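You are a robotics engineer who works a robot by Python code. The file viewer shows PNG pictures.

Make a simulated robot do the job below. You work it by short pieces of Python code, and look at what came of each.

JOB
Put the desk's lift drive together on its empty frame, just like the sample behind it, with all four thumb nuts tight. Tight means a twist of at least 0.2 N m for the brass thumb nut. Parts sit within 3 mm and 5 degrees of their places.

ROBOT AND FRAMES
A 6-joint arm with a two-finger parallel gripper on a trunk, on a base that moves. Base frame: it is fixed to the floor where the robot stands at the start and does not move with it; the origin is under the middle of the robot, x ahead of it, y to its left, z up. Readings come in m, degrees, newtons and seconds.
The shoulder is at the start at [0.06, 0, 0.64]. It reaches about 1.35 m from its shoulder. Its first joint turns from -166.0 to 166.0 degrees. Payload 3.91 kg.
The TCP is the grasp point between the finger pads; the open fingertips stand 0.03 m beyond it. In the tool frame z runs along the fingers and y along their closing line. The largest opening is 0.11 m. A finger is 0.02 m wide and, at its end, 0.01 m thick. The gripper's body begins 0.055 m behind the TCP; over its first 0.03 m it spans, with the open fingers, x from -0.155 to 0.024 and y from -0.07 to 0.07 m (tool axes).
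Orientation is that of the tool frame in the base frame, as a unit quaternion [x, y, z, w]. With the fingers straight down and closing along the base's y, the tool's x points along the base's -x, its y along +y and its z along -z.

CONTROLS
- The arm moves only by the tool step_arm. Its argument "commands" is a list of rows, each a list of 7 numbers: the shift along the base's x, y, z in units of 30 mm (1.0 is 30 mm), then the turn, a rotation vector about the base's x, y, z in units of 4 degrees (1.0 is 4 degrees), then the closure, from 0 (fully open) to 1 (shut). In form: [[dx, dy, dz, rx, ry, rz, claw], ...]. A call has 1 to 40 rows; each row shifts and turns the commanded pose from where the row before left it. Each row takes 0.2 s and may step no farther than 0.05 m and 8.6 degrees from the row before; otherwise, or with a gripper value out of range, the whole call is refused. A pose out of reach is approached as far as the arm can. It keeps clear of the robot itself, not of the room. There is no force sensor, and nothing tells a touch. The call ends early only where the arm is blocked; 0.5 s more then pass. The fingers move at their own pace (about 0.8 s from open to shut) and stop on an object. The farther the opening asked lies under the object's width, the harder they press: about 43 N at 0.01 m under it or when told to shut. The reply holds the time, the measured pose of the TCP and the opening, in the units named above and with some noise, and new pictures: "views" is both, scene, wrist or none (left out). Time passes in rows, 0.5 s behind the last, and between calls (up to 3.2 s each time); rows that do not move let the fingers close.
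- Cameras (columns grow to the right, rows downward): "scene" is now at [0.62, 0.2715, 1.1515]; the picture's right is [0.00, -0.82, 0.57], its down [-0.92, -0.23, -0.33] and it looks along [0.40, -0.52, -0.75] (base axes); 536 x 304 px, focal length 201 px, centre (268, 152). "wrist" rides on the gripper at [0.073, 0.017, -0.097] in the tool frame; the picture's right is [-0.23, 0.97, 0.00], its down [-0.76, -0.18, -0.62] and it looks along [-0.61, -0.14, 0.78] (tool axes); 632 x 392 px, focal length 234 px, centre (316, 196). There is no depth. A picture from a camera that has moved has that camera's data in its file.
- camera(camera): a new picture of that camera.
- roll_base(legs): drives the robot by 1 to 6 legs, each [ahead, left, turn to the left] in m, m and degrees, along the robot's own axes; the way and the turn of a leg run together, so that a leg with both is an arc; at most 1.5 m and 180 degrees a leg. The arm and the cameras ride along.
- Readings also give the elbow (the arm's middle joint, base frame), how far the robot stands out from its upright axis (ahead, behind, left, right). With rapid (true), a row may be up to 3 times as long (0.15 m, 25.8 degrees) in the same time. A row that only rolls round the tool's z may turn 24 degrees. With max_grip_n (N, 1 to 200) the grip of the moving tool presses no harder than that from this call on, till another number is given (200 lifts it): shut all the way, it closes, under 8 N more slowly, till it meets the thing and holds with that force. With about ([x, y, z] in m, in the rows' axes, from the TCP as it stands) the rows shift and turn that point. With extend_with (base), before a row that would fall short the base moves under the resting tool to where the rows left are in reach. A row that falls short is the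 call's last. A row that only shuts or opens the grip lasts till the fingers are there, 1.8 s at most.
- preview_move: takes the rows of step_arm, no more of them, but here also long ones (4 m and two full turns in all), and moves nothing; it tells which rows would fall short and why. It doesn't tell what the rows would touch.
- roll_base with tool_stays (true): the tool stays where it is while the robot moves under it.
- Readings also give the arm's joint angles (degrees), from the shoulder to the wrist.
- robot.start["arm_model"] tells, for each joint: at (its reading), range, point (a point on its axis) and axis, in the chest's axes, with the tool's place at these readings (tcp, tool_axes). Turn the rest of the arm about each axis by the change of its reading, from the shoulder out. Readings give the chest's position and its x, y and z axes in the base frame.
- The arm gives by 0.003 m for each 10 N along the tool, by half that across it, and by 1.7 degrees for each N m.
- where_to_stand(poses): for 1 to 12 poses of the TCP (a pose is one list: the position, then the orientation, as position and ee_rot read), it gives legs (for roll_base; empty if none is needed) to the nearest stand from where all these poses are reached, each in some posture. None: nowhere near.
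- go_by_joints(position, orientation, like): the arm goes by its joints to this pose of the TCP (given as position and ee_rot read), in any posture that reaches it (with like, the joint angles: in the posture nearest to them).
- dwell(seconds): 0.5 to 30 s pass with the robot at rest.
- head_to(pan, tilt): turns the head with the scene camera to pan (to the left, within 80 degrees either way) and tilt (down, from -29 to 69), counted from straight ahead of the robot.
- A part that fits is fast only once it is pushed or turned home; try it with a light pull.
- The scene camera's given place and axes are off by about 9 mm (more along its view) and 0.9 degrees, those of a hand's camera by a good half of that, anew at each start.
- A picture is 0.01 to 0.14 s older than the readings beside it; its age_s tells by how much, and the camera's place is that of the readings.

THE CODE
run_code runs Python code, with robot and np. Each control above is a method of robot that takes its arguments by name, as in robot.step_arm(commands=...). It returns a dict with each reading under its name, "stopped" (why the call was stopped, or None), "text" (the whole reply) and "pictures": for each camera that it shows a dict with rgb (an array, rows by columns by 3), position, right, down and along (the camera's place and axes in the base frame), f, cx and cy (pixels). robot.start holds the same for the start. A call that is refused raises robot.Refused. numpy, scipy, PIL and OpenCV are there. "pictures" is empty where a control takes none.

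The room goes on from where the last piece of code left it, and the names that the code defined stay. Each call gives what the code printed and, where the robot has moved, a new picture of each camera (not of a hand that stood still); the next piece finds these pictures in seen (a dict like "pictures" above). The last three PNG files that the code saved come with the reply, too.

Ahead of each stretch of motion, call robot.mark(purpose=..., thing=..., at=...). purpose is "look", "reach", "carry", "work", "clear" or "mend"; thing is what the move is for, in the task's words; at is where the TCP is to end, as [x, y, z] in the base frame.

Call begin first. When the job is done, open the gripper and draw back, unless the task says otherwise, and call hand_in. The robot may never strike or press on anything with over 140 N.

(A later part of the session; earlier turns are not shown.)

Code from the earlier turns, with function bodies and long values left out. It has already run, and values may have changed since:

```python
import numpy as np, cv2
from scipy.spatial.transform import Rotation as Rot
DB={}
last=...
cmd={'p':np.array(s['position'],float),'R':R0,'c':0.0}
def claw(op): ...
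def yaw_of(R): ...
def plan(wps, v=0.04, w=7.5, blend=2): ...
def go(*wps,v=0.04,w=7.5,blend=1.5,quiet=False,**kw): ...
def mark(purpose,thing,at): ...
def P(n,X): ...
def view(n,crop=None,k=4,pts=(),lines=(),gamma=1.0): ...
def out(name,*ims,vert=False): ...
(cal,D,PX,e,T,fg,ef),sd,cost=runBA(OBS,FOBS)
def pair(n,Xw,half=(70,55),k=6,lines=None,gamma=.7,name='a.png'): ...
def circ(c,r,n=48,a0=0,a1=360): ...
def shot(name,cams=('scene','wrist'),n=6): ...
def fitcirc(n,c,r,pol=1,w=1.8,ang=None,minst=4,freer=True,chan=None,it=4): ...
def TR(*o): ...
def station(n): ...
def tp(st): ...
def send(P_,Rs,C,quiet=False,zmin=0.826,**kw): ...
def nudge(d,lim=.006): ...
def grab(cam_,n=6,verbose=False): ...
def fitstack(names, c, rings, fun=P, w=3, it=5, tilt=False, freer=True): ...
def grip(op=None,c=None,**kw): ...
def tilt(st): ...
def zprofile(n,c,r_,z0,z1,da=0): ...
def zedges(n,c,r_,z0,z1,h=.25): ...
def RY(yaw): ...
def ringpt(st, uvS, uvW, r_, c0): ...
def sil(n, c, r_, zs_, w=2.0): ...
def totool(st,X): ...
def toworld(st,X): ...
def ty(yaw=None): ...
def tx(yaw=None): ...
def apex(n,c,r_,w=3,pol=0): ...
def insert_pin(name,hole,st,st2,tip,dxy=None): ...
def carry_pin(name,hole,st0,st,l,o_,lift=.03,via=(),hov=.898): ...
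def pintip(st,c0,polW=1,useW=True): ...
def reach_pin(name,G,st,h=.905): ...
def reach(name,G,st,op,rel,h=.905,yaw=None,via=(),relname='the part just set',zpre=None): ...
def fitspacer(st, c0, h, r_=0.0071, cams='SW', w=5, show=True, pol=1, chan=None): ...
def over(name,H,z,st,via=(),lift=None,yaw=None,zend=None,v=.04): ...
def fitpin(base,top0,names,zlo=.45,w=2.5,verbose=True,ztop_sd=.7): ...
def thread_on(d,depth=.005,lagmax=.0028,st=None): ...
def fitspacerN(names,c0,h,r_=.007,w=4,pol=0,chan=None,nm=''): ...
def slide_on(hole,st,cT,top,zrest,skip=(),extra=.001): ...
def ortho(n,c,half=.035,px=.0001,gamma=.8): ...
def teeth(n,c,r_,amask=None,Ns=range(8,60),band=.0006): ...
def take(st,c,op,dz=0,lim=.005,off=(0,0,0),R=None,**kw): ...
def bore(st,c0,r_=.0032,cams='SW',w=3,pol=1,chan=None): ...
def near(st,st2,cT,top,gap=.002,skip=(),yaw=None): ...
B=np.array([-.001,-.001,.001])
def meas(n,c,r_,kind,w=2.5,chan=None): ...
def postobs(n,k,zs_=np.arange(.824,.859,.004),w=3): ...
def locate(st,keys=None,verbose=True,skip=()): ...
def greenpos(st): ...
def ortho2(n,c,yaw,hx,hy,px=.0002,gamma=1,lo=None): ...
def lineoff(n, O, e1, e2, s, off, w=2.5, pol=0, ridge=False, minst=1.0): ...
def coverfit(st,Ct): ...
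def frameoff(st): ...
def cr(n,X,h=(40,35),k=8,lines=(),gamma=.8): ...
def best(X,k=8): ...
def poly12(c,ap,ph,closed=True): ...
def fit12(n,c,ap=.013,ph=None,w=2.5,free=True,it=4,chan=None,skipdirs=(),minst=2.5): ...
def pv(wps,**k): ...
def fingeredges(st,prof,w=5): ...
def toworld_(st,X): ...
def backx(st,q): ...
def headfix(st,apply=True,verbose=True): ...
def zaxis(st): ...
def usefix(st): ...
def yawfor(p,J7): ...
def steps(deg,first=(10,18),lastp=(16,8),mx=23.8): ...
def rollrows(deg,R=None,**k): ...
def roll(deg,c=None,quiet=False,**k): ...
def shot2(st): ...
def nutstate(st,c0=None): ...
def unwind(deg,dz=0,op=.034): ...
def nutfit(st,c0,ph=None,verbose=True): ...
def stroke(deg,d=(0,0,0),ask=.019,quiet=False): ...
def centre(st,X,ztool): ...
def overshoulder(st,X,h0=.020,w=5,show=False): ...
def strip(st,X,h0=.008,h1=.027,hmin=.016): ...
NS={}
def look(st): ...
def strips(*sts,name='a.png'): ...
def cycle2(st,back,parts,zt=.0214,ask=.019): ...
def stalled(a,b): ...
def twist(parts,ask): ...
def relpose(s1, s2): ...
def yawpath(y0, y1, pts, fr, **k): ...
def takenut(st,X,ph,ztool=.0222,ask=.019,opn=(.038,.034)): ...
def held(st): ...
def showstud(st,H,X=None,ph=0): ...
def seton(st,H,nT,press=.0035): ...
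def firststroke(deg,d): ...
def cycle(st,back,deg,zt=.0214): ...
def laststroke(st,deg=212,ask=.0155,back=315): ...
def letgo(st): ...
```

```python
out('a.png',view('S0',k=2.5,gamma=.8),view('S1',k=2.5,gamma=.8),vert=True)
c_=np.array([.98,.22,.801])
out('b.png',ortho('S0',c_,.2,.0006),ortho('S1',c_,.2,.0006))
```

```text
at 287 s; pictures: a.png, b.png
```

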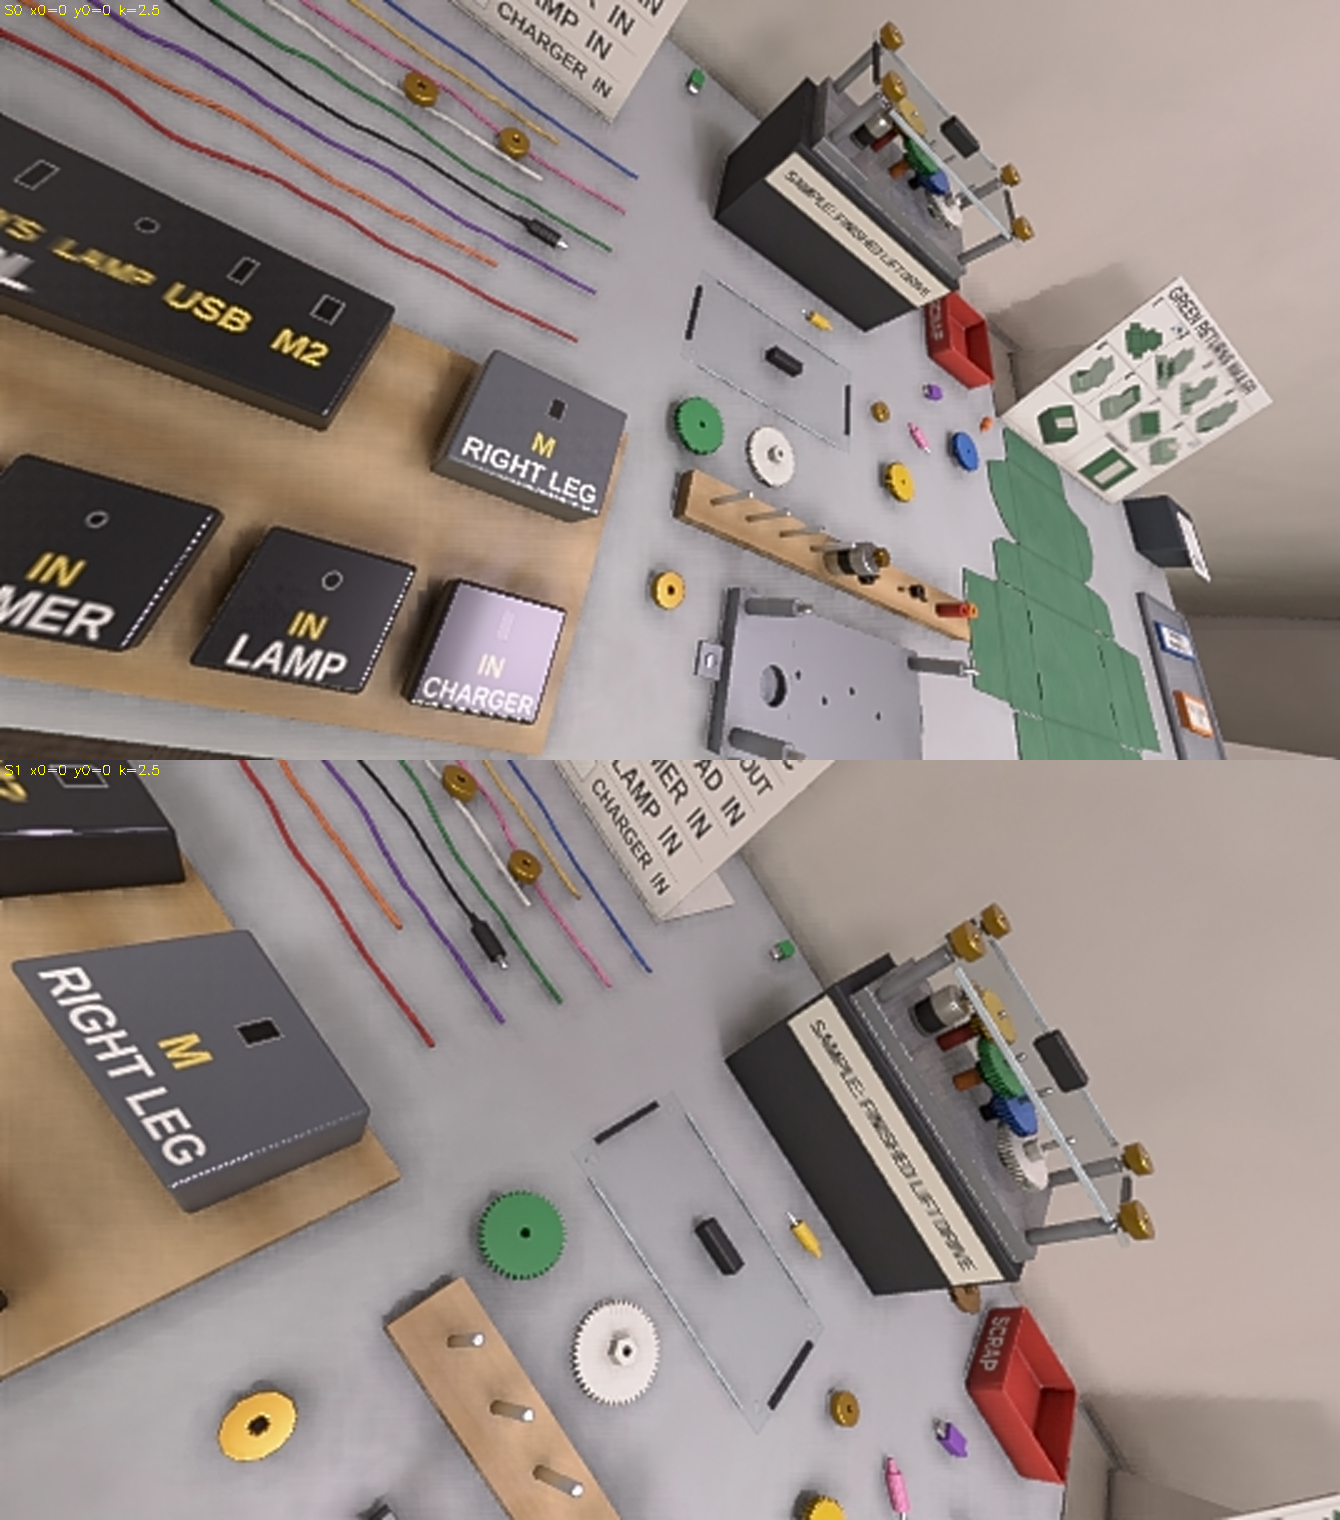

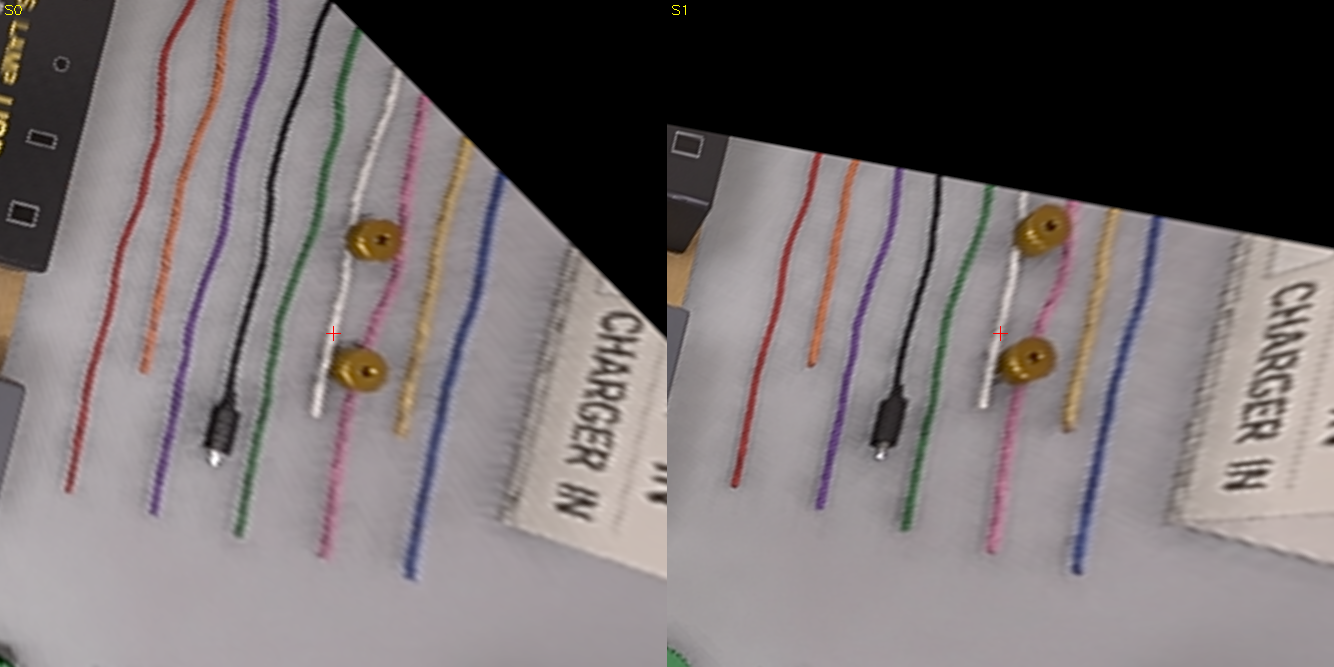

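```python
nutC=np.array([.986,.1997,.8125]);p0=cmd['p'].copy();y0=yaw_of(cmd['R']);G=np.r_[nutC[:2],.852]
a_=np.array([p0[0],p0[1],.936]);b_=np.r_[(G-B)[:2],.915]
wps=[dict(p=a_,yaw=y0+15,v=.02),dict(p=a_+(b_-a_)*[.45,.5,.1],yaw=y0+98,op=.042),dict(p=b_,yaw=84),dict(p=G-B,yaw=98,v=.022)]
pv(wps,w=8.4)
P_,Rs,C=plan(wps,.04,8.4,1.5);print([ (p+R.apply([-.155,0,0]))[:2].round(2).tolist() for p,R in zip(P_,Rs)])
mark('reach','thumb nut',G)
go(*wps,w=8.4)
shot2('nC1');X,ph=nutfit('nC1',nutC);print(X,totool('nC1',X),zaxis('nC1'))
pair('nC1',X,lines=[poly12(X,.0125,ph),circ(X,.0033),poly12(X-[0,0,.009],.0125,ph)])
```

```text
25 rows
every row is in reach
[[0.59, -0.4], [0.61, -0.39], [0.64, -0.38], [0.68, -0.34], [0.71, -0.31], [0.75, -0.27], [0.78, -0.23], [0.81, -0.19], [0.84, -0.15], [0.86, -0.1], [0.88, -0.06], [0.9, -0.01], [0.92, 0.03], [0.94, 0.08], [0.95, 0.12], [0.97, 0.17], [0.98, 0.21], [0.98, 0.25], [0.99, 0.28], [1.0, 0.32], [1.0, 0.35], [0.99, 0.36], [0.98, 0.36], [0.97, 0.35], [0.97, 0.35]]
t 293.1 pos [0.9872, 0.1999, 0.8496] err mm [ 0.2 -0.8 -1.4] rot err [-0.42  0.41 -0.14] yaw 97.9 open 0.0418 J [-12.3, 37.1, 0.0, 60.1, -0.4, 82.6, -85.6] stopped None
headfix nC1 [-0.03 -0.81] dop 0.17 n 17 28
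S12 [0.2 0.2 0. ] 12.42 ph 19.4 52 bore r 3.29 3.03 res [[-0.5, -0.0], [-0.3, 0.1]]
[0.9884 0.1985 0.8117] [ 0.0014 -0.0006  0.0392] [-0.08 -0.41]
at 293 s; pictures: scene, wrist, a.png
```

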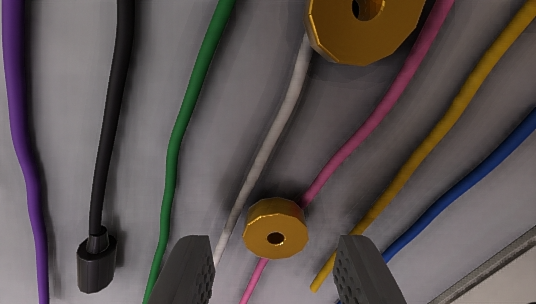

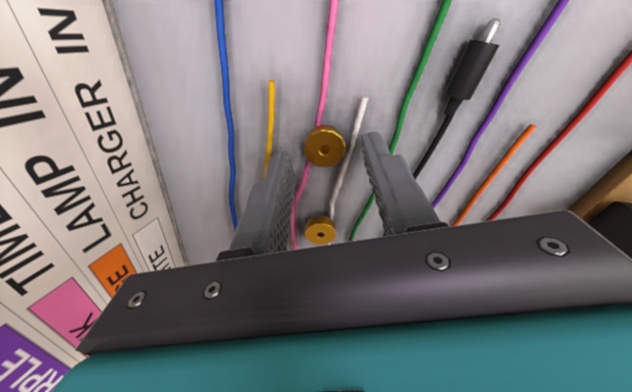

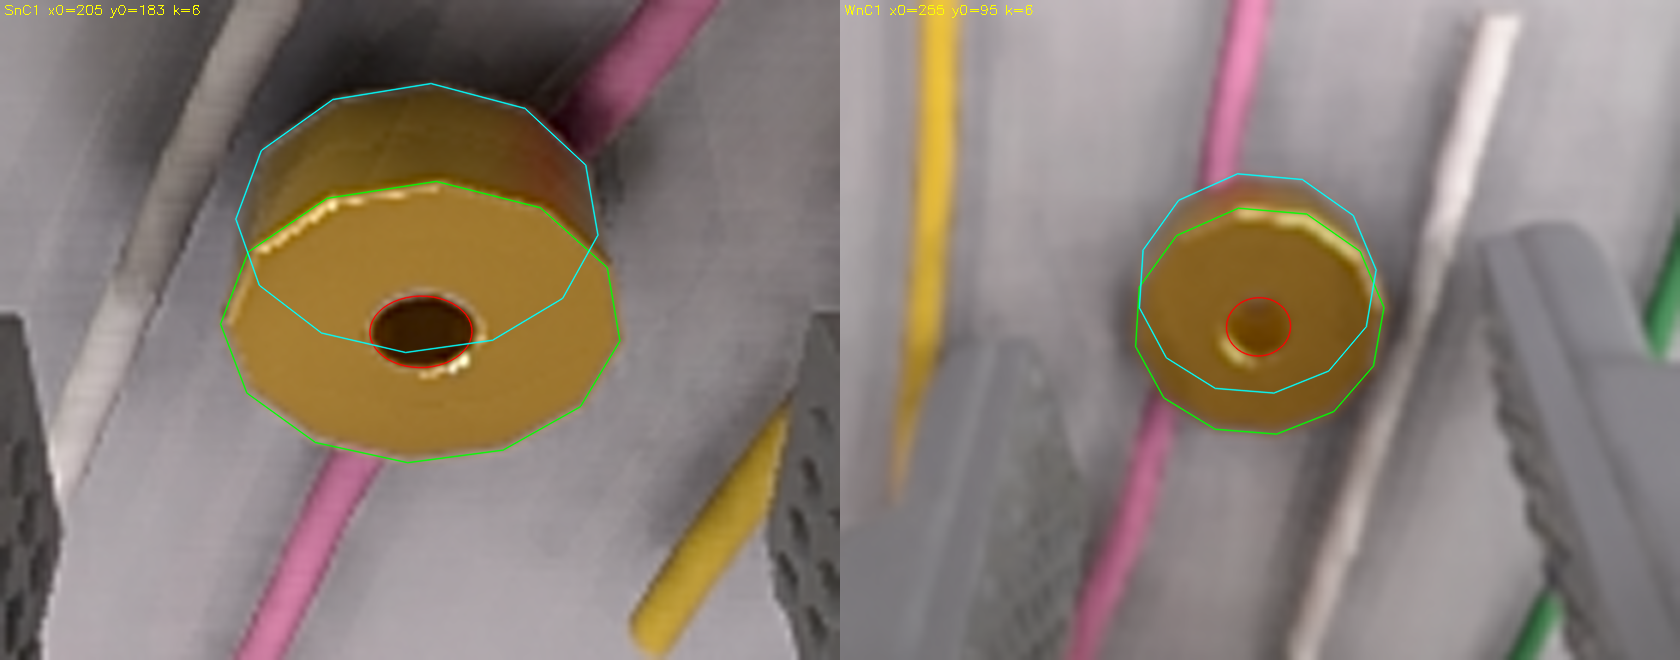

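```python
try:
    fd=fit12('SnC1',[.9985,.2755,.8117],.0125,w=7);print('nutD from S',fd)
    bw=fitcirc('WnC1',[.9985,.2755,.8117],.0033,w=4,chan=[1,0,-.5],minst=1);print(bw['c'])
except Exception as e: print(e)
mark('reach','thumb nut',[X[0],X[1],X[2]+.0238])
takenut('nC1',X,ph,ztool=.0238)
shot2('nC2')
def held(st,z=.0222):
    X,ph=nutfit(st,toworld(st,np.array([0,0,z])));y=yaw_of(Rot.from_matrix(tp(st)[0]));T=totool(st,X);print(st,'nut in tool',(T*1e3).round(2),'phase in tool %.1f'%((ph-y)%30),'open',DB['W'+st]['open'],'zax',zaxis(st));return T,X,ph
nT,_,_=held('nC2',.0238);assert np.abs(nT[:2]).max()<.002 and .020<nT[2]<.0262
H=PX['postFL'];zh=.9085+nT[2]
mark('carry','thumb nut',[H[0],H[1],.912]);p0=cmd['p'].copy();y0=yaw_of(cmd['R'])
go(dict(p=p0+[0,0,.014],v=.012),dict(p=p0+[-.02,-.01,.07],yaw=y0+5,v=.03),dict(p=[p0[0]-.15,p0[1]-.07,zh+.004],yaw=y0+22,v=.045),dict(p=[H[0]+.05,H[1]+.025,zh+.002],yaw=155,v=.045),dict(p=[H[0],H[1],zh],yaw=yawfor(H,-165),v=.025))
shot2('nC3');locate('nC3',skip=());nT,X3,ph3=held('nC3',nT[2]);showstud('nC3',H,X3,ph3)
out('b.png',view('WnC2',(200,0,460,260),4,gamma=.9))
```

```text
nutD from S {'c': array([0.9981, 0.2747, 0.8117]), 'ap': np.float64(0.01219830594702476), 'ph': np.float64(1.8017280810836047), 'n': 18, 'uv': array([368.8039,   4.9054]), 'rms': 0.17389514934214217}
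[0.9974 0.2747 0.8117]
move mm [  0.8  -1.5 -15.4] dyaw 4.8
t 294.9 pos [0.9874, 0.1981, 0.836] err mm [-0.4 -1.1  0.4] rot err [-0.53  0.46 -0.18] yaw 102.6 open 0.0251 J [-12.2, 37.2, 0.0, 61.6, -0.5, 81.1, -90.4] stopped None
headfix nC2 [ 0.23 -0.75] dop 0.39 n 13 22
S12 [0.1 0.3 0. ] 12.54 ph 16.2 40 bore r 3.29 3.09 res [[-0.6, -0.1], [-0.3, 0.1]]
nC2 nut in tool [ 0.17  0.18 23.74] phase in tool 3.6 open 0.0251 zax [-0.07 -0.53]
t 299.3 pos [0.5344, -0.013, 0.9329] err mm [-0.6  0.6  0.7] rot err [-0.46 -0.22 -0.15] yaw 163.2 open 0.0251 J [1.4, -11.4, 0.0, 115.6, -0.6, 75.2, -164.6] stopped None
headfix nC3 [ 2.73 -1.83] dop 0.33 n 18 25
locate nC3 shift [ 0.01  0.11  0.12 -0.54  0.07  1.02] {'SpostFL': [1.0, -0.3], 'WpostFL': [0.4, -0.0], 'WpostFR': [0.2, -0.5]} {'SFL': 0.45, 'SBR': -0.13, 'WFL': 0.28} pos [ 0.5337 -0.0129  0.9339] bias [-1.3  0.7  1.7]
S12 [0.  0.3 0. ] 12.78 ph 20.4 28 bore r 3.3 3.24 res [[-0.8, -0.1], [-0.4, 0.1]]
nC3 nut in tool [ 0.19  0.1  23.6 ] phase in tool 7.0 open 0.0251 zax [ 0.43 -0.54]
at 299 s; pictures: scene, wrist, a.png, b.png
```

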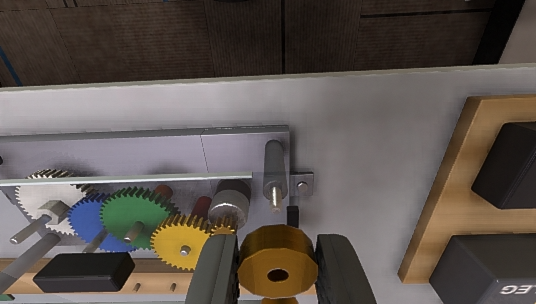

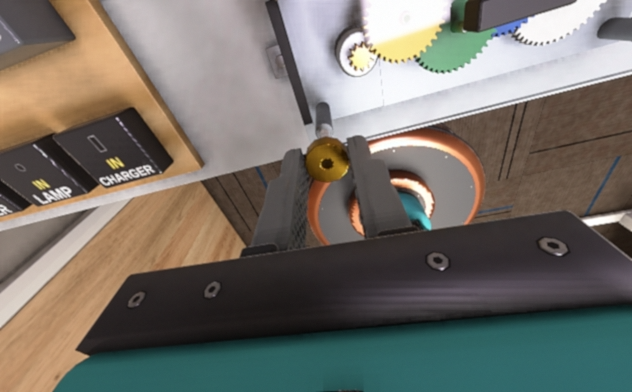

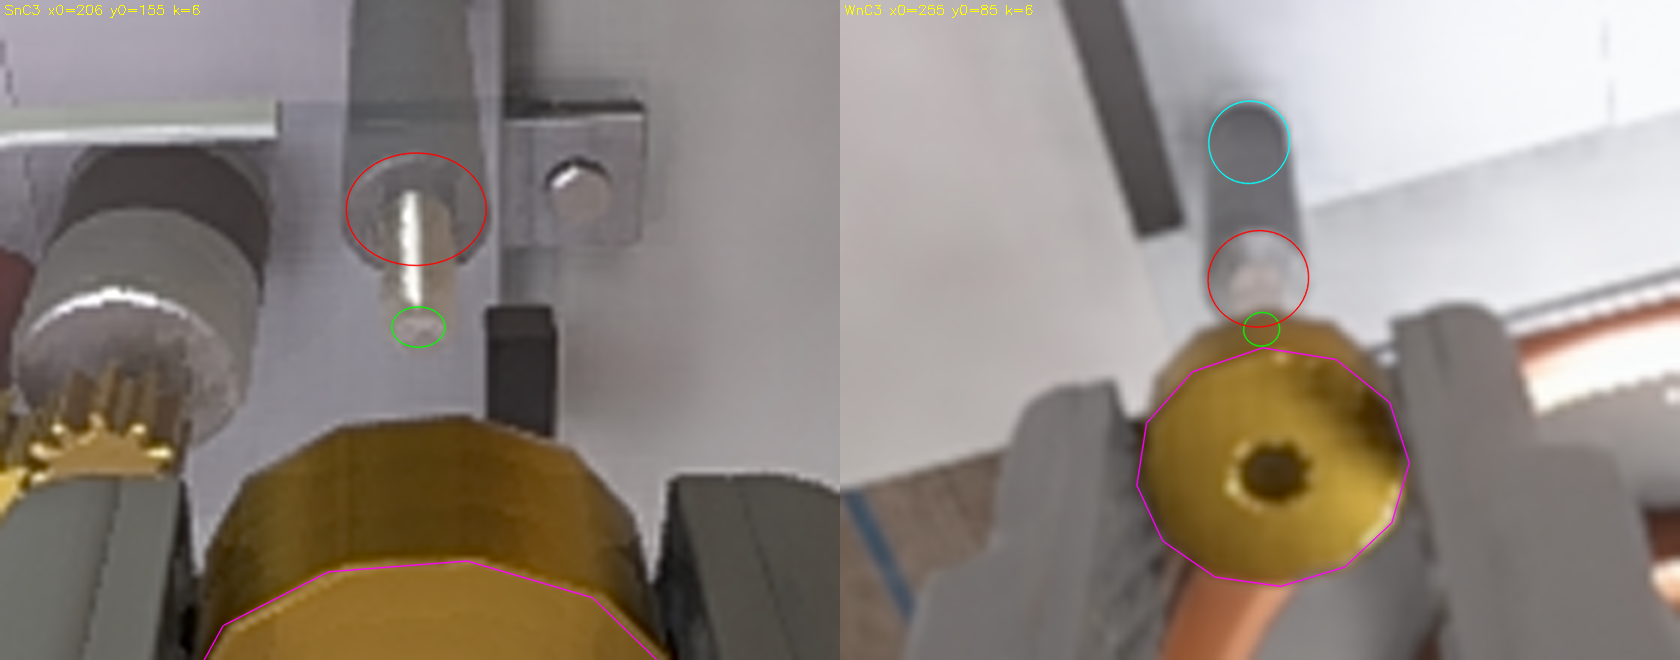

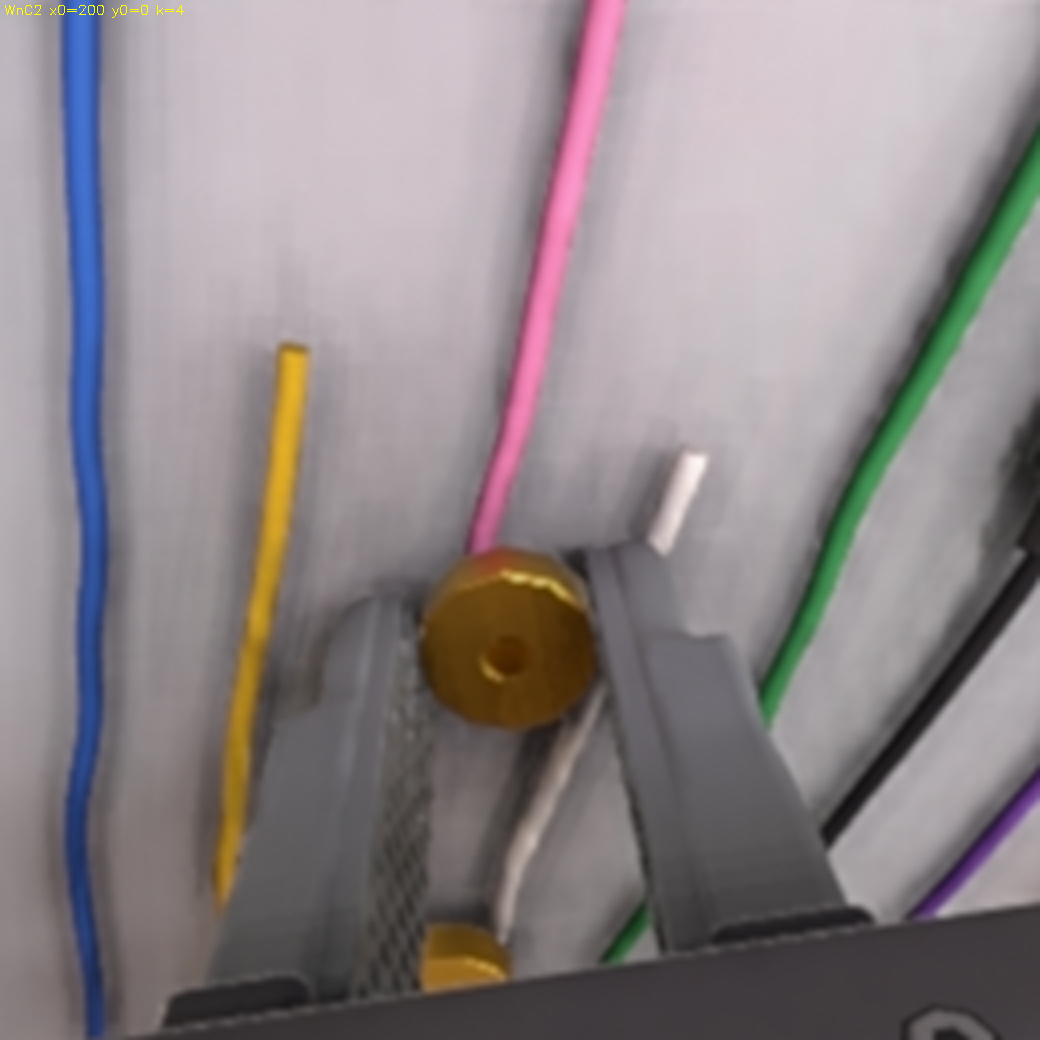

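```python
def look(st,z=.0218):
    shot(st);headfix(st,True,False);R,t=tp(st);X,ph=nutfit(st,toworld(st,np.array([0,0,z])),verbose=False);y=yaw_of(Rot.from_matrix(R));h,im=strip(st,X)
    lag=(y-yaw_of(cmd['R'])+180)%360-180
    NS[st]=dict(X=X,ph=ph,pt=(ph-y)%30,h=h,im=im,yaw=y,lag=lag,open=DB['W'+st]['open'],J7=last['joint angles'][6],tool=totool(st,X))
    print(st,'top',X.round(4),'tool',(totool(st,X)*1e3).round(1),'h %.2f'%(h*1e3),'phase %.1f in tool %.1f'%(ph,(ph-y)%30),'yawlag %.2f'%lag,'J7',last['joint angles'][6],'open',DB['W'+st]['open'],'zax',zaxis(st));return NS[st]
seton('nC3',H,nT,press=.002)
a=look('C0',nT[2]);locate('C0');print(toworld('C0',a['tool']));strips('C0')
```

```text
move [  0.9  -0.2 -22.4]
t 300.9 pos [0.535, -0.0143, 0.9113] err mm [-0.8 -0.4  3.5] rot err [-0.44 -0.11 -0.15] yaw 163.2 open 0.0247 J [1.5, -10.7, 0.0, 117.5, -0.5, 72.8, -164.7] stopped None
wrist [0.008 0.162 0.009 0.011 0.088 0.015 0.   ] [2, 3, 5, 6] [[0.5991, -0.0491, 1.0094], [0.5991, -0.0491, 1.0094]]
C0 top [ 0.5349 -0.0137  0.8881] tool [-0.2  0.3 23.8] h 20.96 phase 20.0 in tool 6.8 yawlag -0.10 J7 -164.7 open 0.0247 zax [ 0.33 -0.44]
locate C0 shift [-0.11  0.53  0.08  0.27 -0.   -0.  ] {'SpostFL': [1.0, 0.0]} {'SFL': 0.31, 'WFL': 0.65} pos [ 0.5349 -0.0128  0.9119] bias [-0.9  1.1  4.1]
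[ 0.5348 -0.0132  0.8881]
at 301 s; pictures: scene, wrist, a.png
```

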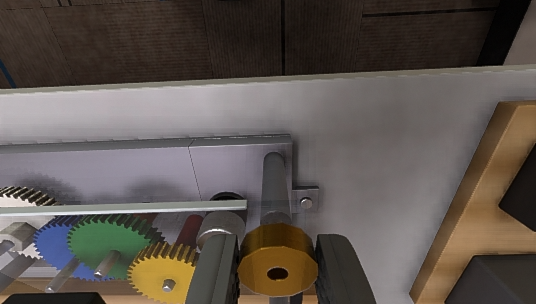

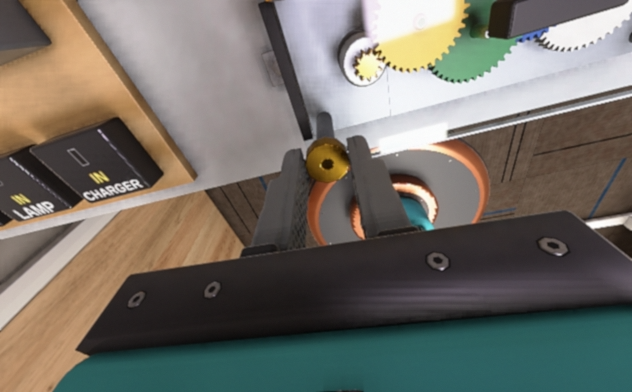

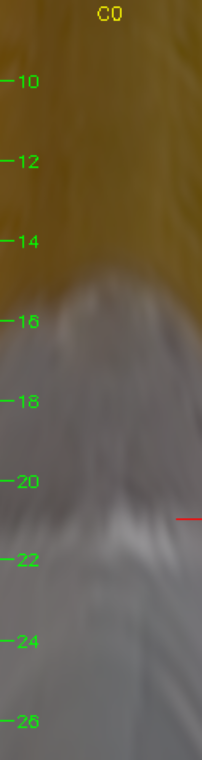

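```python
mark('work','thumb nut',[H[0],H[1],.9065])
firststroke(328,[-.0006,.0002,0])
b=look('C1c',nT[2]);print('sank',(a['h']-b['h'])*1e3);strips('C0','C1c')
```

```text
t 304.8 pos [0.5358, -0.0144, 0.9086] err mm [ 0.6 -0.7  0.8] rot err [-0.1  -0.09  0.27] yaw -164.4 open 0.0236 J [1.7, -10.7, 0.0, 117.7, -0.1, 72.5, 162.7] stopped None
wrist [0.189 0.017 0.014 0.17  0.109 0.021 0.   ] [1, 2, 4, 5, 6] [[0.6086, -0.0083, 1.0066], [0.6086, -0.0083, 1.0066]]
C1c top [ 0.5347 -0.0131  0.8871] tool [-0.5 -0.1 22.1] h 20.40 phase 7.8 in tool 22.2 yawlag 0.21 J7 162.7 open 0.0236 zax [ 0.38 -0.15]
sank 0.5600000000000015
at 305 s; pictures: scene, wrist, a.png
```

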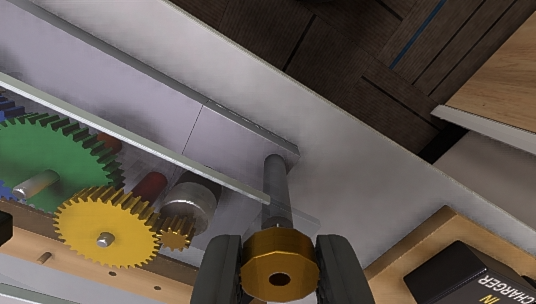

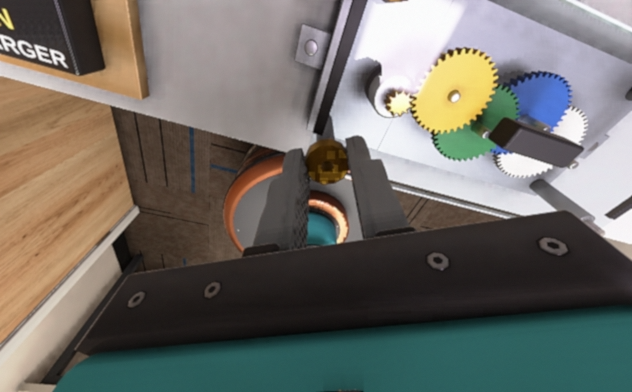

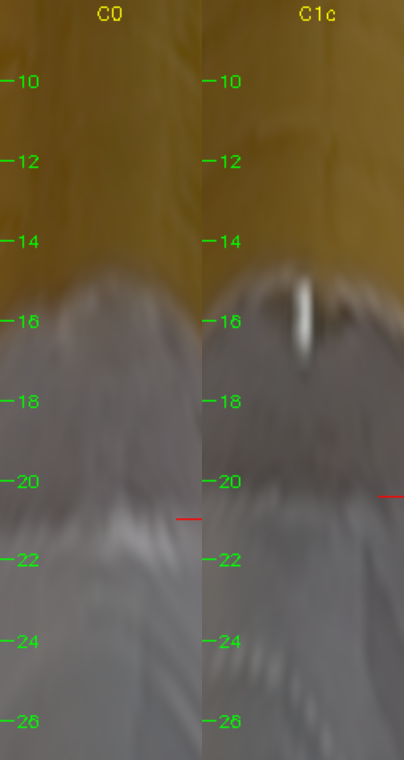

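```python
for k in (2,3,4):
    if cycle('C%d'%k,315,315): print('stalled');break
strips(*[s for s in NS if s[0]=='C'])
```

```text
t 309.0 pos [0.5356, -0.0163, 0.9075] err mm [ 0.4 -2.6 -0.3] rot err [-0.12 -0.02  0.1 ] yaw 150.5 open 0.0343 J [1.7, -10.7, 0.0, 117.8, -0.3, 72.5, -152.0] stopped None
wrist [0.101 0.007 0.075 0.009 0.022 0.007 0.   ] [1, 3, 5, 6] [[0.5897, -0.0646, 1.0058], [0.5897, -0.0646, 1.0058]]
C2o top [ 0.5352 -0.014   0.8871] tool [-0.9 -0.9 21.1] h 20.28 phase 7.0 in tool 6.6 yawlag 0.00 J7 -152.0 open 0.0343 zax [ 0.26 -0.26]
  shift [-0.2  0.7  0. ]
wrist [0.009 0.015 0.116 0.007 0.045 0.105 0.   ] [1, 3, 4, 6] [[0.6106, -0.0093, 1.0043], [0.6106, -0.0093, 1.0043]]
C2c top [ 0.5354 -0.0136  0.8862] tool [-0.7  0.1 20.9] h 19.56 phase 21.4 in tool 6.0 yawlag 0.01 J7 163.1 open 0.0231 zax [ 0.15 -0.26]
  slip -0.6 sank 0.72
t 318.4 pos [0.5338, -0.0151, 0.9084] err mm [-1.2 -2.1  0.6] rot err [-0.09  0.09  0.21] yaw 150.6 open 0.0342 J [1.7, -10.7, 0.0, 117.8, -0.2, 72.7, -152.1] stopped None
wrist [0.007 0.023 0.024 0.021 0.007 0.082 0.   ] [1, 2, 3, 4, 6] [[0.589, -0.0632, 1.005], [0.589, -0.0632, 1.005]]
C3o top [ 0.5349 -0.0138  0.8861] tool [ 0.5 -0.5 22.3] h 19.40 phase 22.7 in tool 22.2 yawlag 0.17 J7 -152.1 open 0.0342 zax [ 0.14 -0.19]
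  shift [ 0.   0.  -0.9]
wrist [0.152 0.008 0.016 0.009 0.049 0.076 0.   ] [1, 2, 3, 4, 6] [[0.6096, -0.0097, 1.0032], [0.6096, -0.0097, 1.0032]]
C3c top [ 0.5352 -0.0131  0.8853] tool [ 0.5 -0.1 21. ] h 18.68 phase 7.3 in tool 22.2 yawlag -0.26 J7 163.5 open 0.0238 zax [ 0.14 -0.39]
  slip -0.0 sank 0.72
t 326.7 pos [0.535, -0.0146, 0.9064] err mm [-0.  -1.6 -0.5] rot err [-0.31  0.15  0.1 ] yaw 150.5 open 0.0342 J [1.5, -10.6, 0.0, 117.9, -0.3, 72.5, -151.8] stopped None
C4o top [ 0.5352 -0.0136  0.8854] tool [ 0.3  0.1 21.9] h 18.60 phase 8.3 in tool 7.9 yawlag 0.04 J7 -151.8 open 0.0342 zax [ 0.11 -0.32]
  shift [ 0.  -0.  -0.5]
wrist [0.193 0.233 0.234 0.055 0.242 0.11  0.   ] [3, 5, 6] [[0.608, -0.0101, 1.003], [0.608, -0.0101, 1.003]]
C4c top [ 0.5346 -0.0133  0.8846] tool [-0.5 -0.  21. ] h 17.76 phase 21.6 in tool 6.4 yawlag -0.17 J7 163.2 open 0.0233 zax [ 0.43 -0.15]
  slip -1.5 sank 0.84
at 331 s; pictures: scene, wrist, a.png
```

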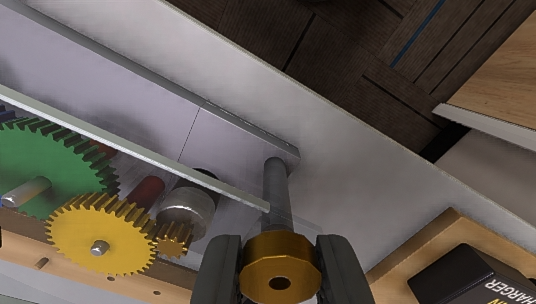

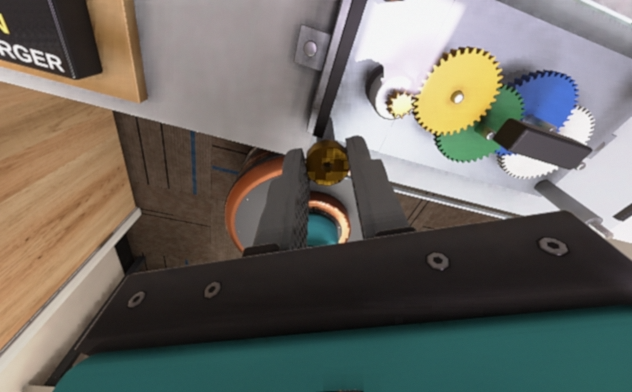

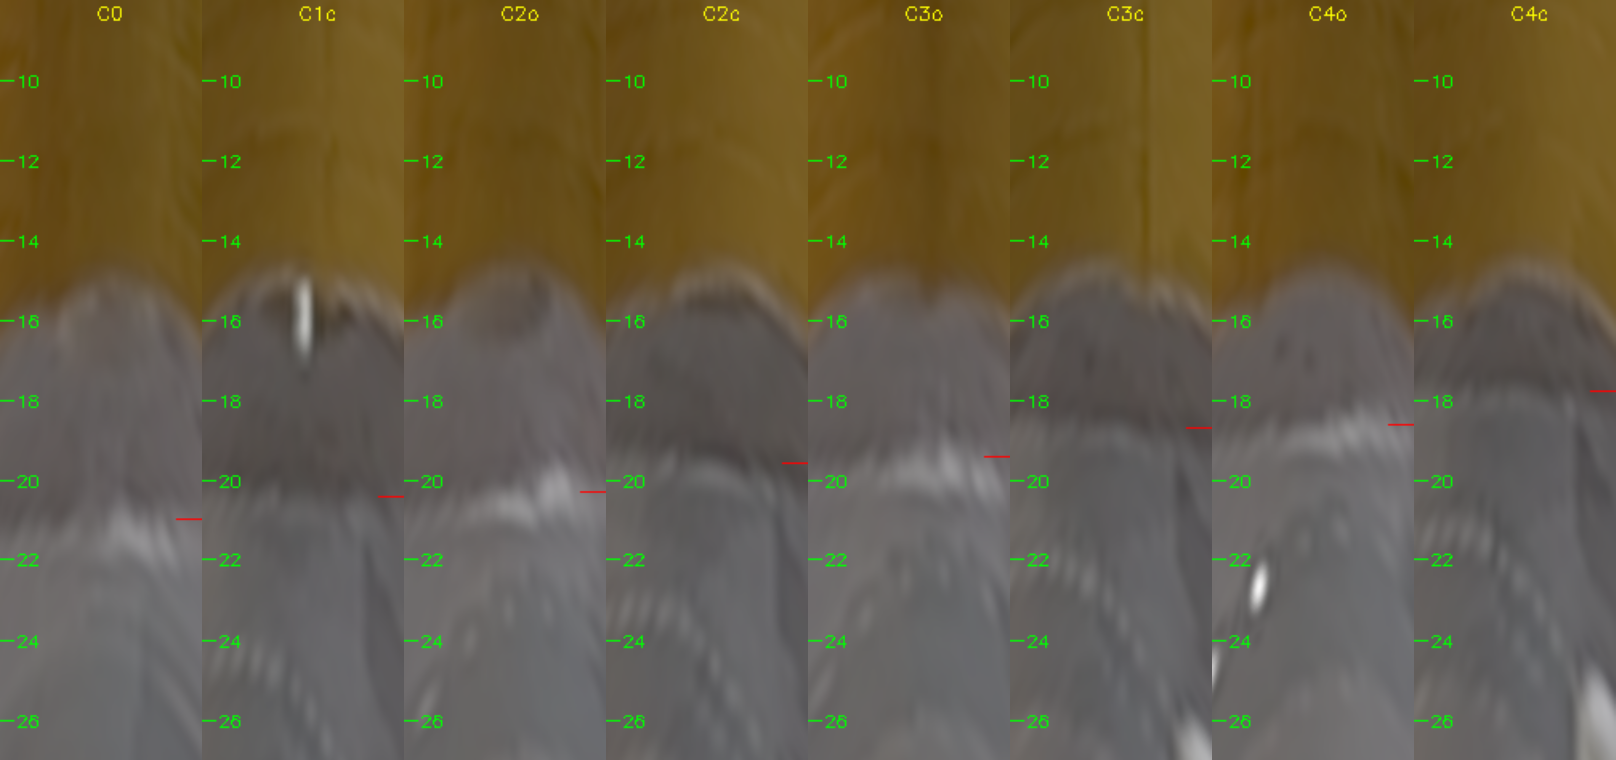

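```python
a,b=laststroke('C5',212)
out('b.png',*[view('S'+s,(215,200,335,304),4,gamma=.7) for s in list(NS)[-3:]]);strips(*list(NS)[-3:])
```

```text
t 335.3 pos [0.5341, -0.014, 0.9059] err mm [-0.9 -1.  -0.6] rot err [-0.09  0.09 -0.01] yaw 150.3 open 0.0342 J [1.6, -10.7, 0.0, 117.9, -0.2, 72.5, -151.8] stopped None
wrist [0.056 0.037 0.042 0.109 0.037 0.034 0.   ] [1, 2, 4, 5, 6] [[0.5881, -0.0634, 1.0022], [0.5881, -0.0634, 1.0022]]
C5o top [ 0.5348 -0.0138  0.8836] tool [ 0.8  0.2 22.5] h 17.72 phase 22.0 in tool 21.8 yawlag -0.07 J7 -151.8 open 0.0342 zax [ 0.16 -0.1 ]
  shift [ 0.4 -0.4 -0.5]
C5c top [ 0.5341 -0.0136  0.884 ] tool [ 1.   0.1 22.8] h 17.64 phase 23.3 in tool 24.1 yawlag 0.83 J7 59.0 open 0.0233 zax [0.2  0.01]
  slip 2.4
at 339 s; pictures: scene, wrist, b.png, a.png
```

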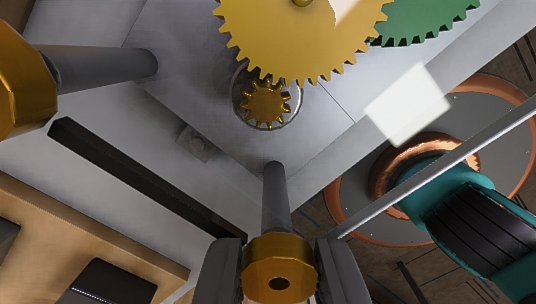

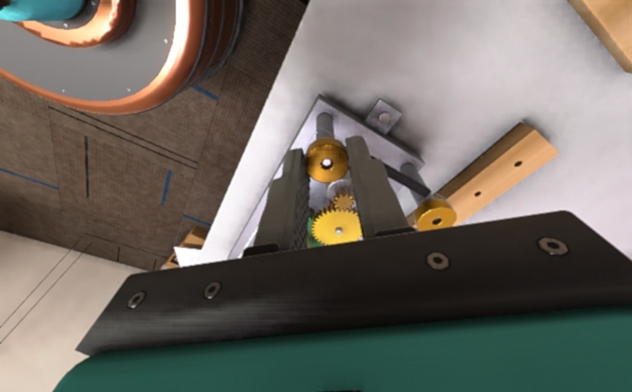

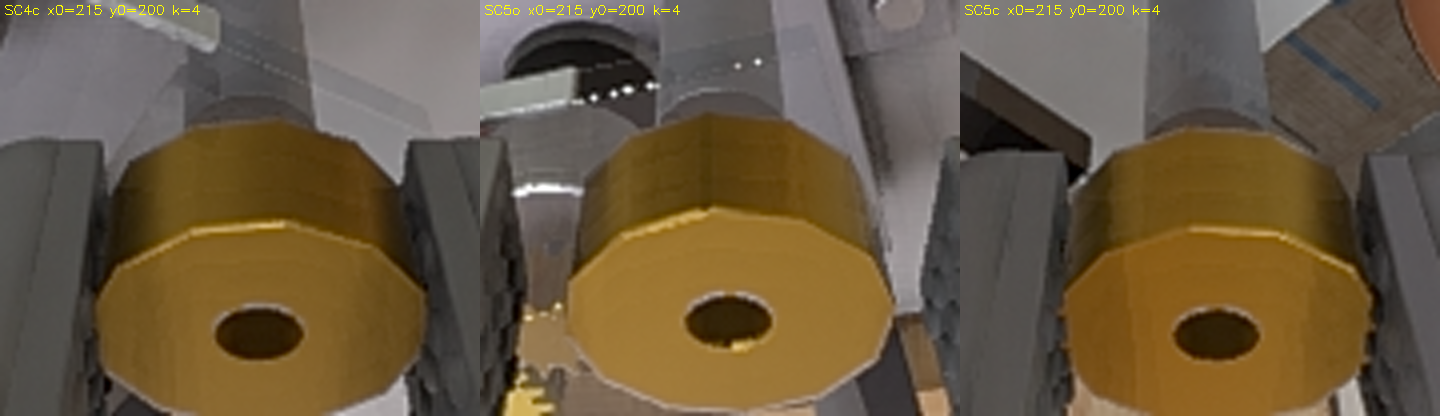

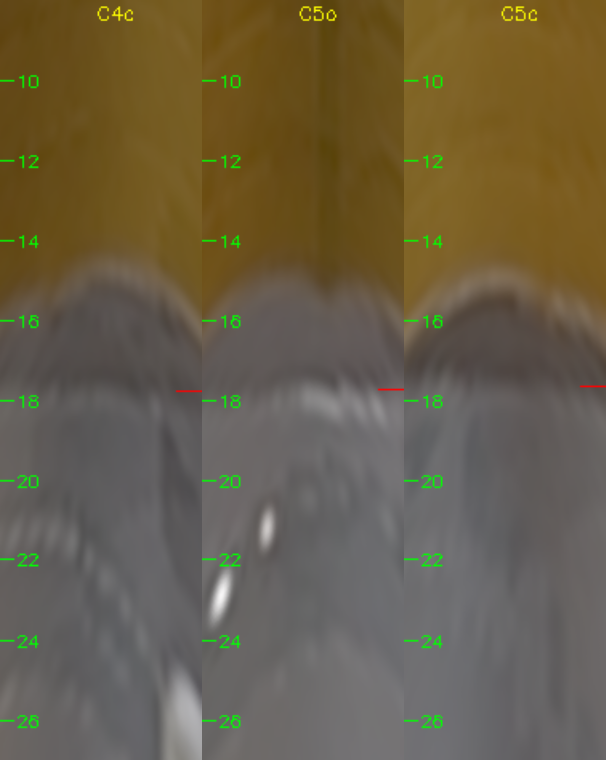

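```python
letgo('C5')
```

```text
C5r top [ 0.5345 -0.0129  0.8837] tool [ 1.7  0.5 22.6] h 17.48 phase 23.9 in tool 25.2 yawlag 0.33 J7 59.5 open 0.0343 zax [ 0.14 -0.03]
n 178 shift mm [-0.36 -1.3  -0.41] rot deg [-0.011  0.046 -0.619] med res 0.24
torque ~ 0.36
at 340 s; pictures: scene, wrist
```

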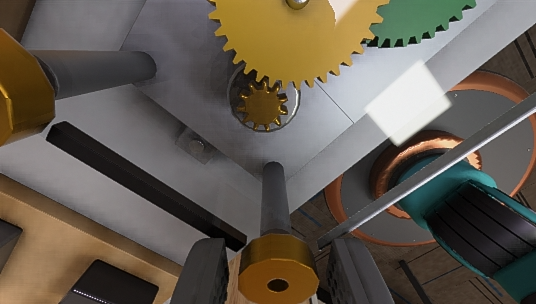

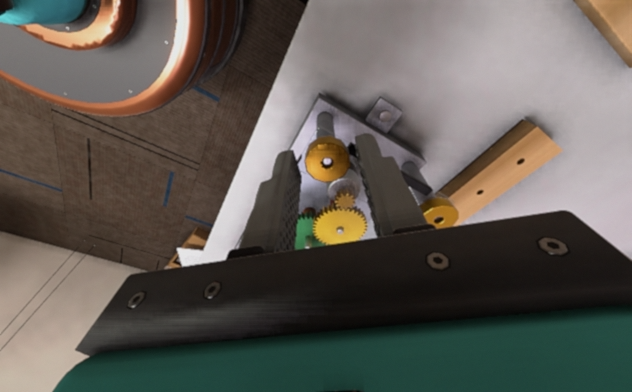

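```python
nutD=np.array([.9977,.2747,.8117]);p0=cmd['p'].copy();y0=yaw_of(cmd['R']);G=np.r_[nutD[:2],.852]
a_=np.array([p0[0],p0[1],.936]);b_=np.r_[(G-B)[:2],.915]
wps=[dict(p=a_,yaw=y0+15,v=.02),dict(p=a_+(b_-a_)*[.5,.5,.1],yaw=y0+82,op=.042),dict(p=b_,yaw=85),dict(p=G-B,yaw=100,v=.022)]
pv(wps,w=8.4)
P_,Rs,C=plan(wps,.04,8.4,1.5);print([ (p+R.apply([-.155,0,0]))[:2].round(2).tolist() for p,R in zip(P_,Rs)])
mark('reach','thumb nut',G)
go(*wps,w=8.4)
shot2('nD1');X,ph=nutfit('nD1',nutD);print(X,totool('nD1',X),zaxis('nD1'))
pair('nD1',X,lines=[poly12(X,.0125,ph),circ(X,.0033),poly12(X-[0,0,.009],.0125,ph)])
```

```text
22 rows
every row is in reach
[[0.62, -0.15], [0.63, -0.13], [0.66, -0.11], [0.71, -0.07], [0.75, -0.04], [0.78, 0.0], [0.82, 0.04], [0.85, 0.08], [0.88, 0.12], [0.9, 0.16], [0.92, 0.2], [0.94, 0.24], [0.96, 0.28], [0.97, 0.31], [0.98, 0.35], [0.99, 0.37], [1.0, 0.4], [1.01, 0.42], [1.0, 0.43], [0.99, 0.43], [0.98, 0.43], [0.97, 0.43]]
t 345.2 pos [1.0001, 0.2751, 0.8525] err mm [ 1.4 -0.6  1.5] rot err [-0.32  0.16  0.07] yaw 100.1 open 0.0424 J [-16.4, 41.0, 0.0, 53.2, -0.4, 85.5, -83.6] stopped None
headfix nD1 [-0.38 -0.87] dop 0.3 n 21 27
S12 [0.3 0.1 0. ] 12.55 ph 1.8 40 bore r 3.29 3.03 res [[-0.6, -0.0], [-0.4, 0.1]]
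[0.9974 0.275  0.8124] [-0.0003  0.0025  0.0404] [ 0.12 -0.34]
at 345 s; pictures: scene, wrist, a.png
```

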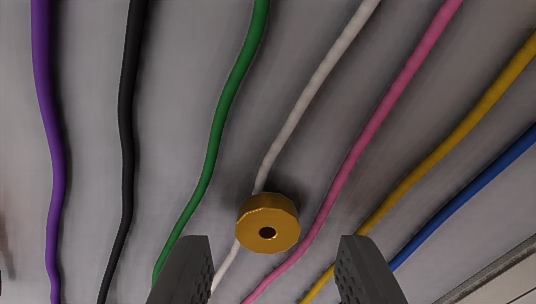

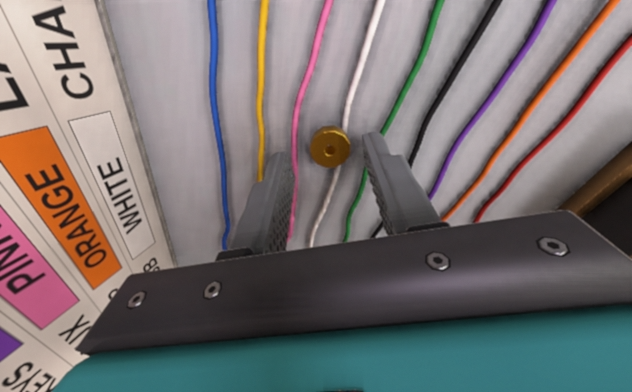

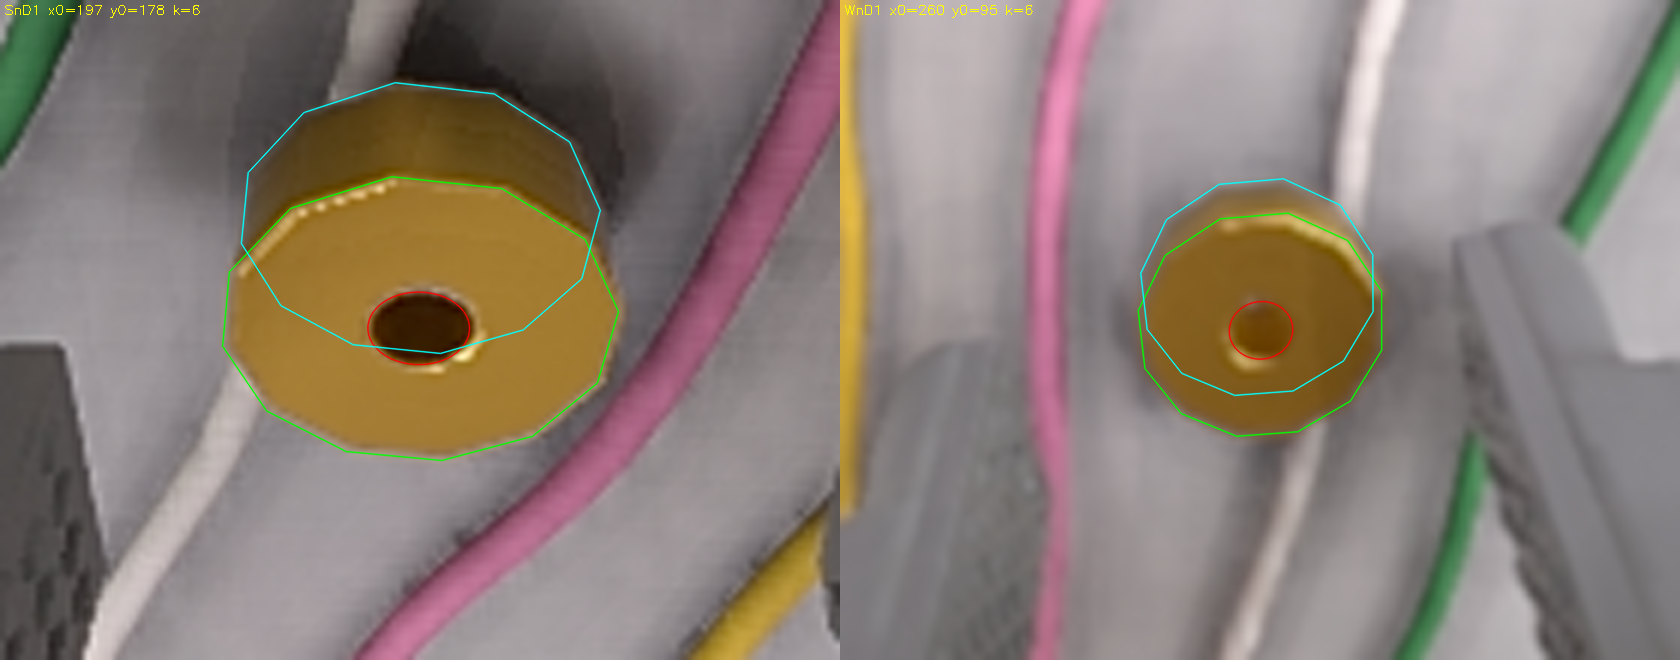

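```python
mark('reach','thumb nut',[X[0],X[1],X[2]+.0238])
takenut('nD1',X,ph,ztool=.0238)
shot2('nD2')
nT,_,_=held('nD2',.0238);assert np.abs(nT[:2]).max()<.0025 and .020<nT[2]<.0262
H=PX['postFR'];zh=.9085+nT[2]
mark('carry','thumb nut',[H[0],H[1],.912]);p0=cmd['p'].copy();y0=yaw_of(cmd['R']);y1=yawfor(H,-165)
go(dict(p=p0+[0,0,.014],v=.012),dict(p=p0+[-.02,-.02,.07],yaw=y0+2,v=.03),dict(p=[p0[0]-.14,p0[1]-.135,.945],yaw=y0+10,v=.045),dict(p=[H[0]+.04,H[1]+.04,.942],yaw=y1-3,v=.045),dict(p=[H[0],H[1],zh],yaw=y1,v=.025))
shot2('nD3');locate('nD3');nT,X3,ph3=held('nD3',nT[2]);showstud('nD3',H,X3,ph3)
```

```text
move mm [ -2.5  -0.3 -16.6] dyaw -0.0
t 347.0 pos [0.9964, 0.2739, 0.8335] err mm [ 0.2 -1.5 -0.9] rot err [ 0.07  0.44 -0.01] yaw 100.0 open 0.0247 J [-16.3, 40.7, 0.0, 55.4, 0.0, 83.7, -83.7] stopped None
headfix nD2 [-0.09 -0.82] dop 0.2 n 10 20
S12 [0.1 0.2 0. ] 12.48 ph 2.7 27 bore r 3.26 2.91 res [[-0.5, -0.0], [-0.3, 0.1]]
nD2 nut in tool [-0.46  0.05 22.62] phase in tool 22.6 open 0.0247 zax [-0.21 -0.05]
t 352.7 pos [0.4799, -0.2239, 0.9299] err mm [-1.4 -0.9 -1.2] rot err [-0.32  0.19  0.07] yaw 137.2 open 0.0247 J [28.1, -11.1, 0.0, 115.8, -0.2, 75.0, -165.3] stopped None
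wrist [0.015 0.009 0.015 0.011 0.028 0.009 0.   ] [1, 2, 3, 5, 6] [[0.5196, -0.2844, 1.0288], [0.5196, -0.2844, 1.0288]]
headfix nD3 [ 0.95 -1.55] dop 0.44 n 14 25
locate nD3 shift [-0.16 -0.09 -0.2   0.29  0.1  -0.17] {'SpostFR': [-0.1, 0.1], 'SpostBR': [0.2, -0.8], 'WpostFL': [0.0, -0.0], 'WpostBL': [-0.2, 0.0]} {'WFL': 0.18, 'WBL': -0.16, 'WFR': 0.09} pos [ 0.479  -0.2236  0.9308] bias [-2.4 -0.7 -0.4]
S12 [-0.1  0.4  0. ] 12.54 ph 11.1 30 bore r 3.26 3.23 res [[-0.9, -0.1], [-0.5, 0.1]]
nD3 nut in tool [-0.36 -0.   22.64] phase in tool 24.0 open 0.0247 zax [ 0.11 -0.34]
at 353 s; pictures: scene, wrist, a.png
```

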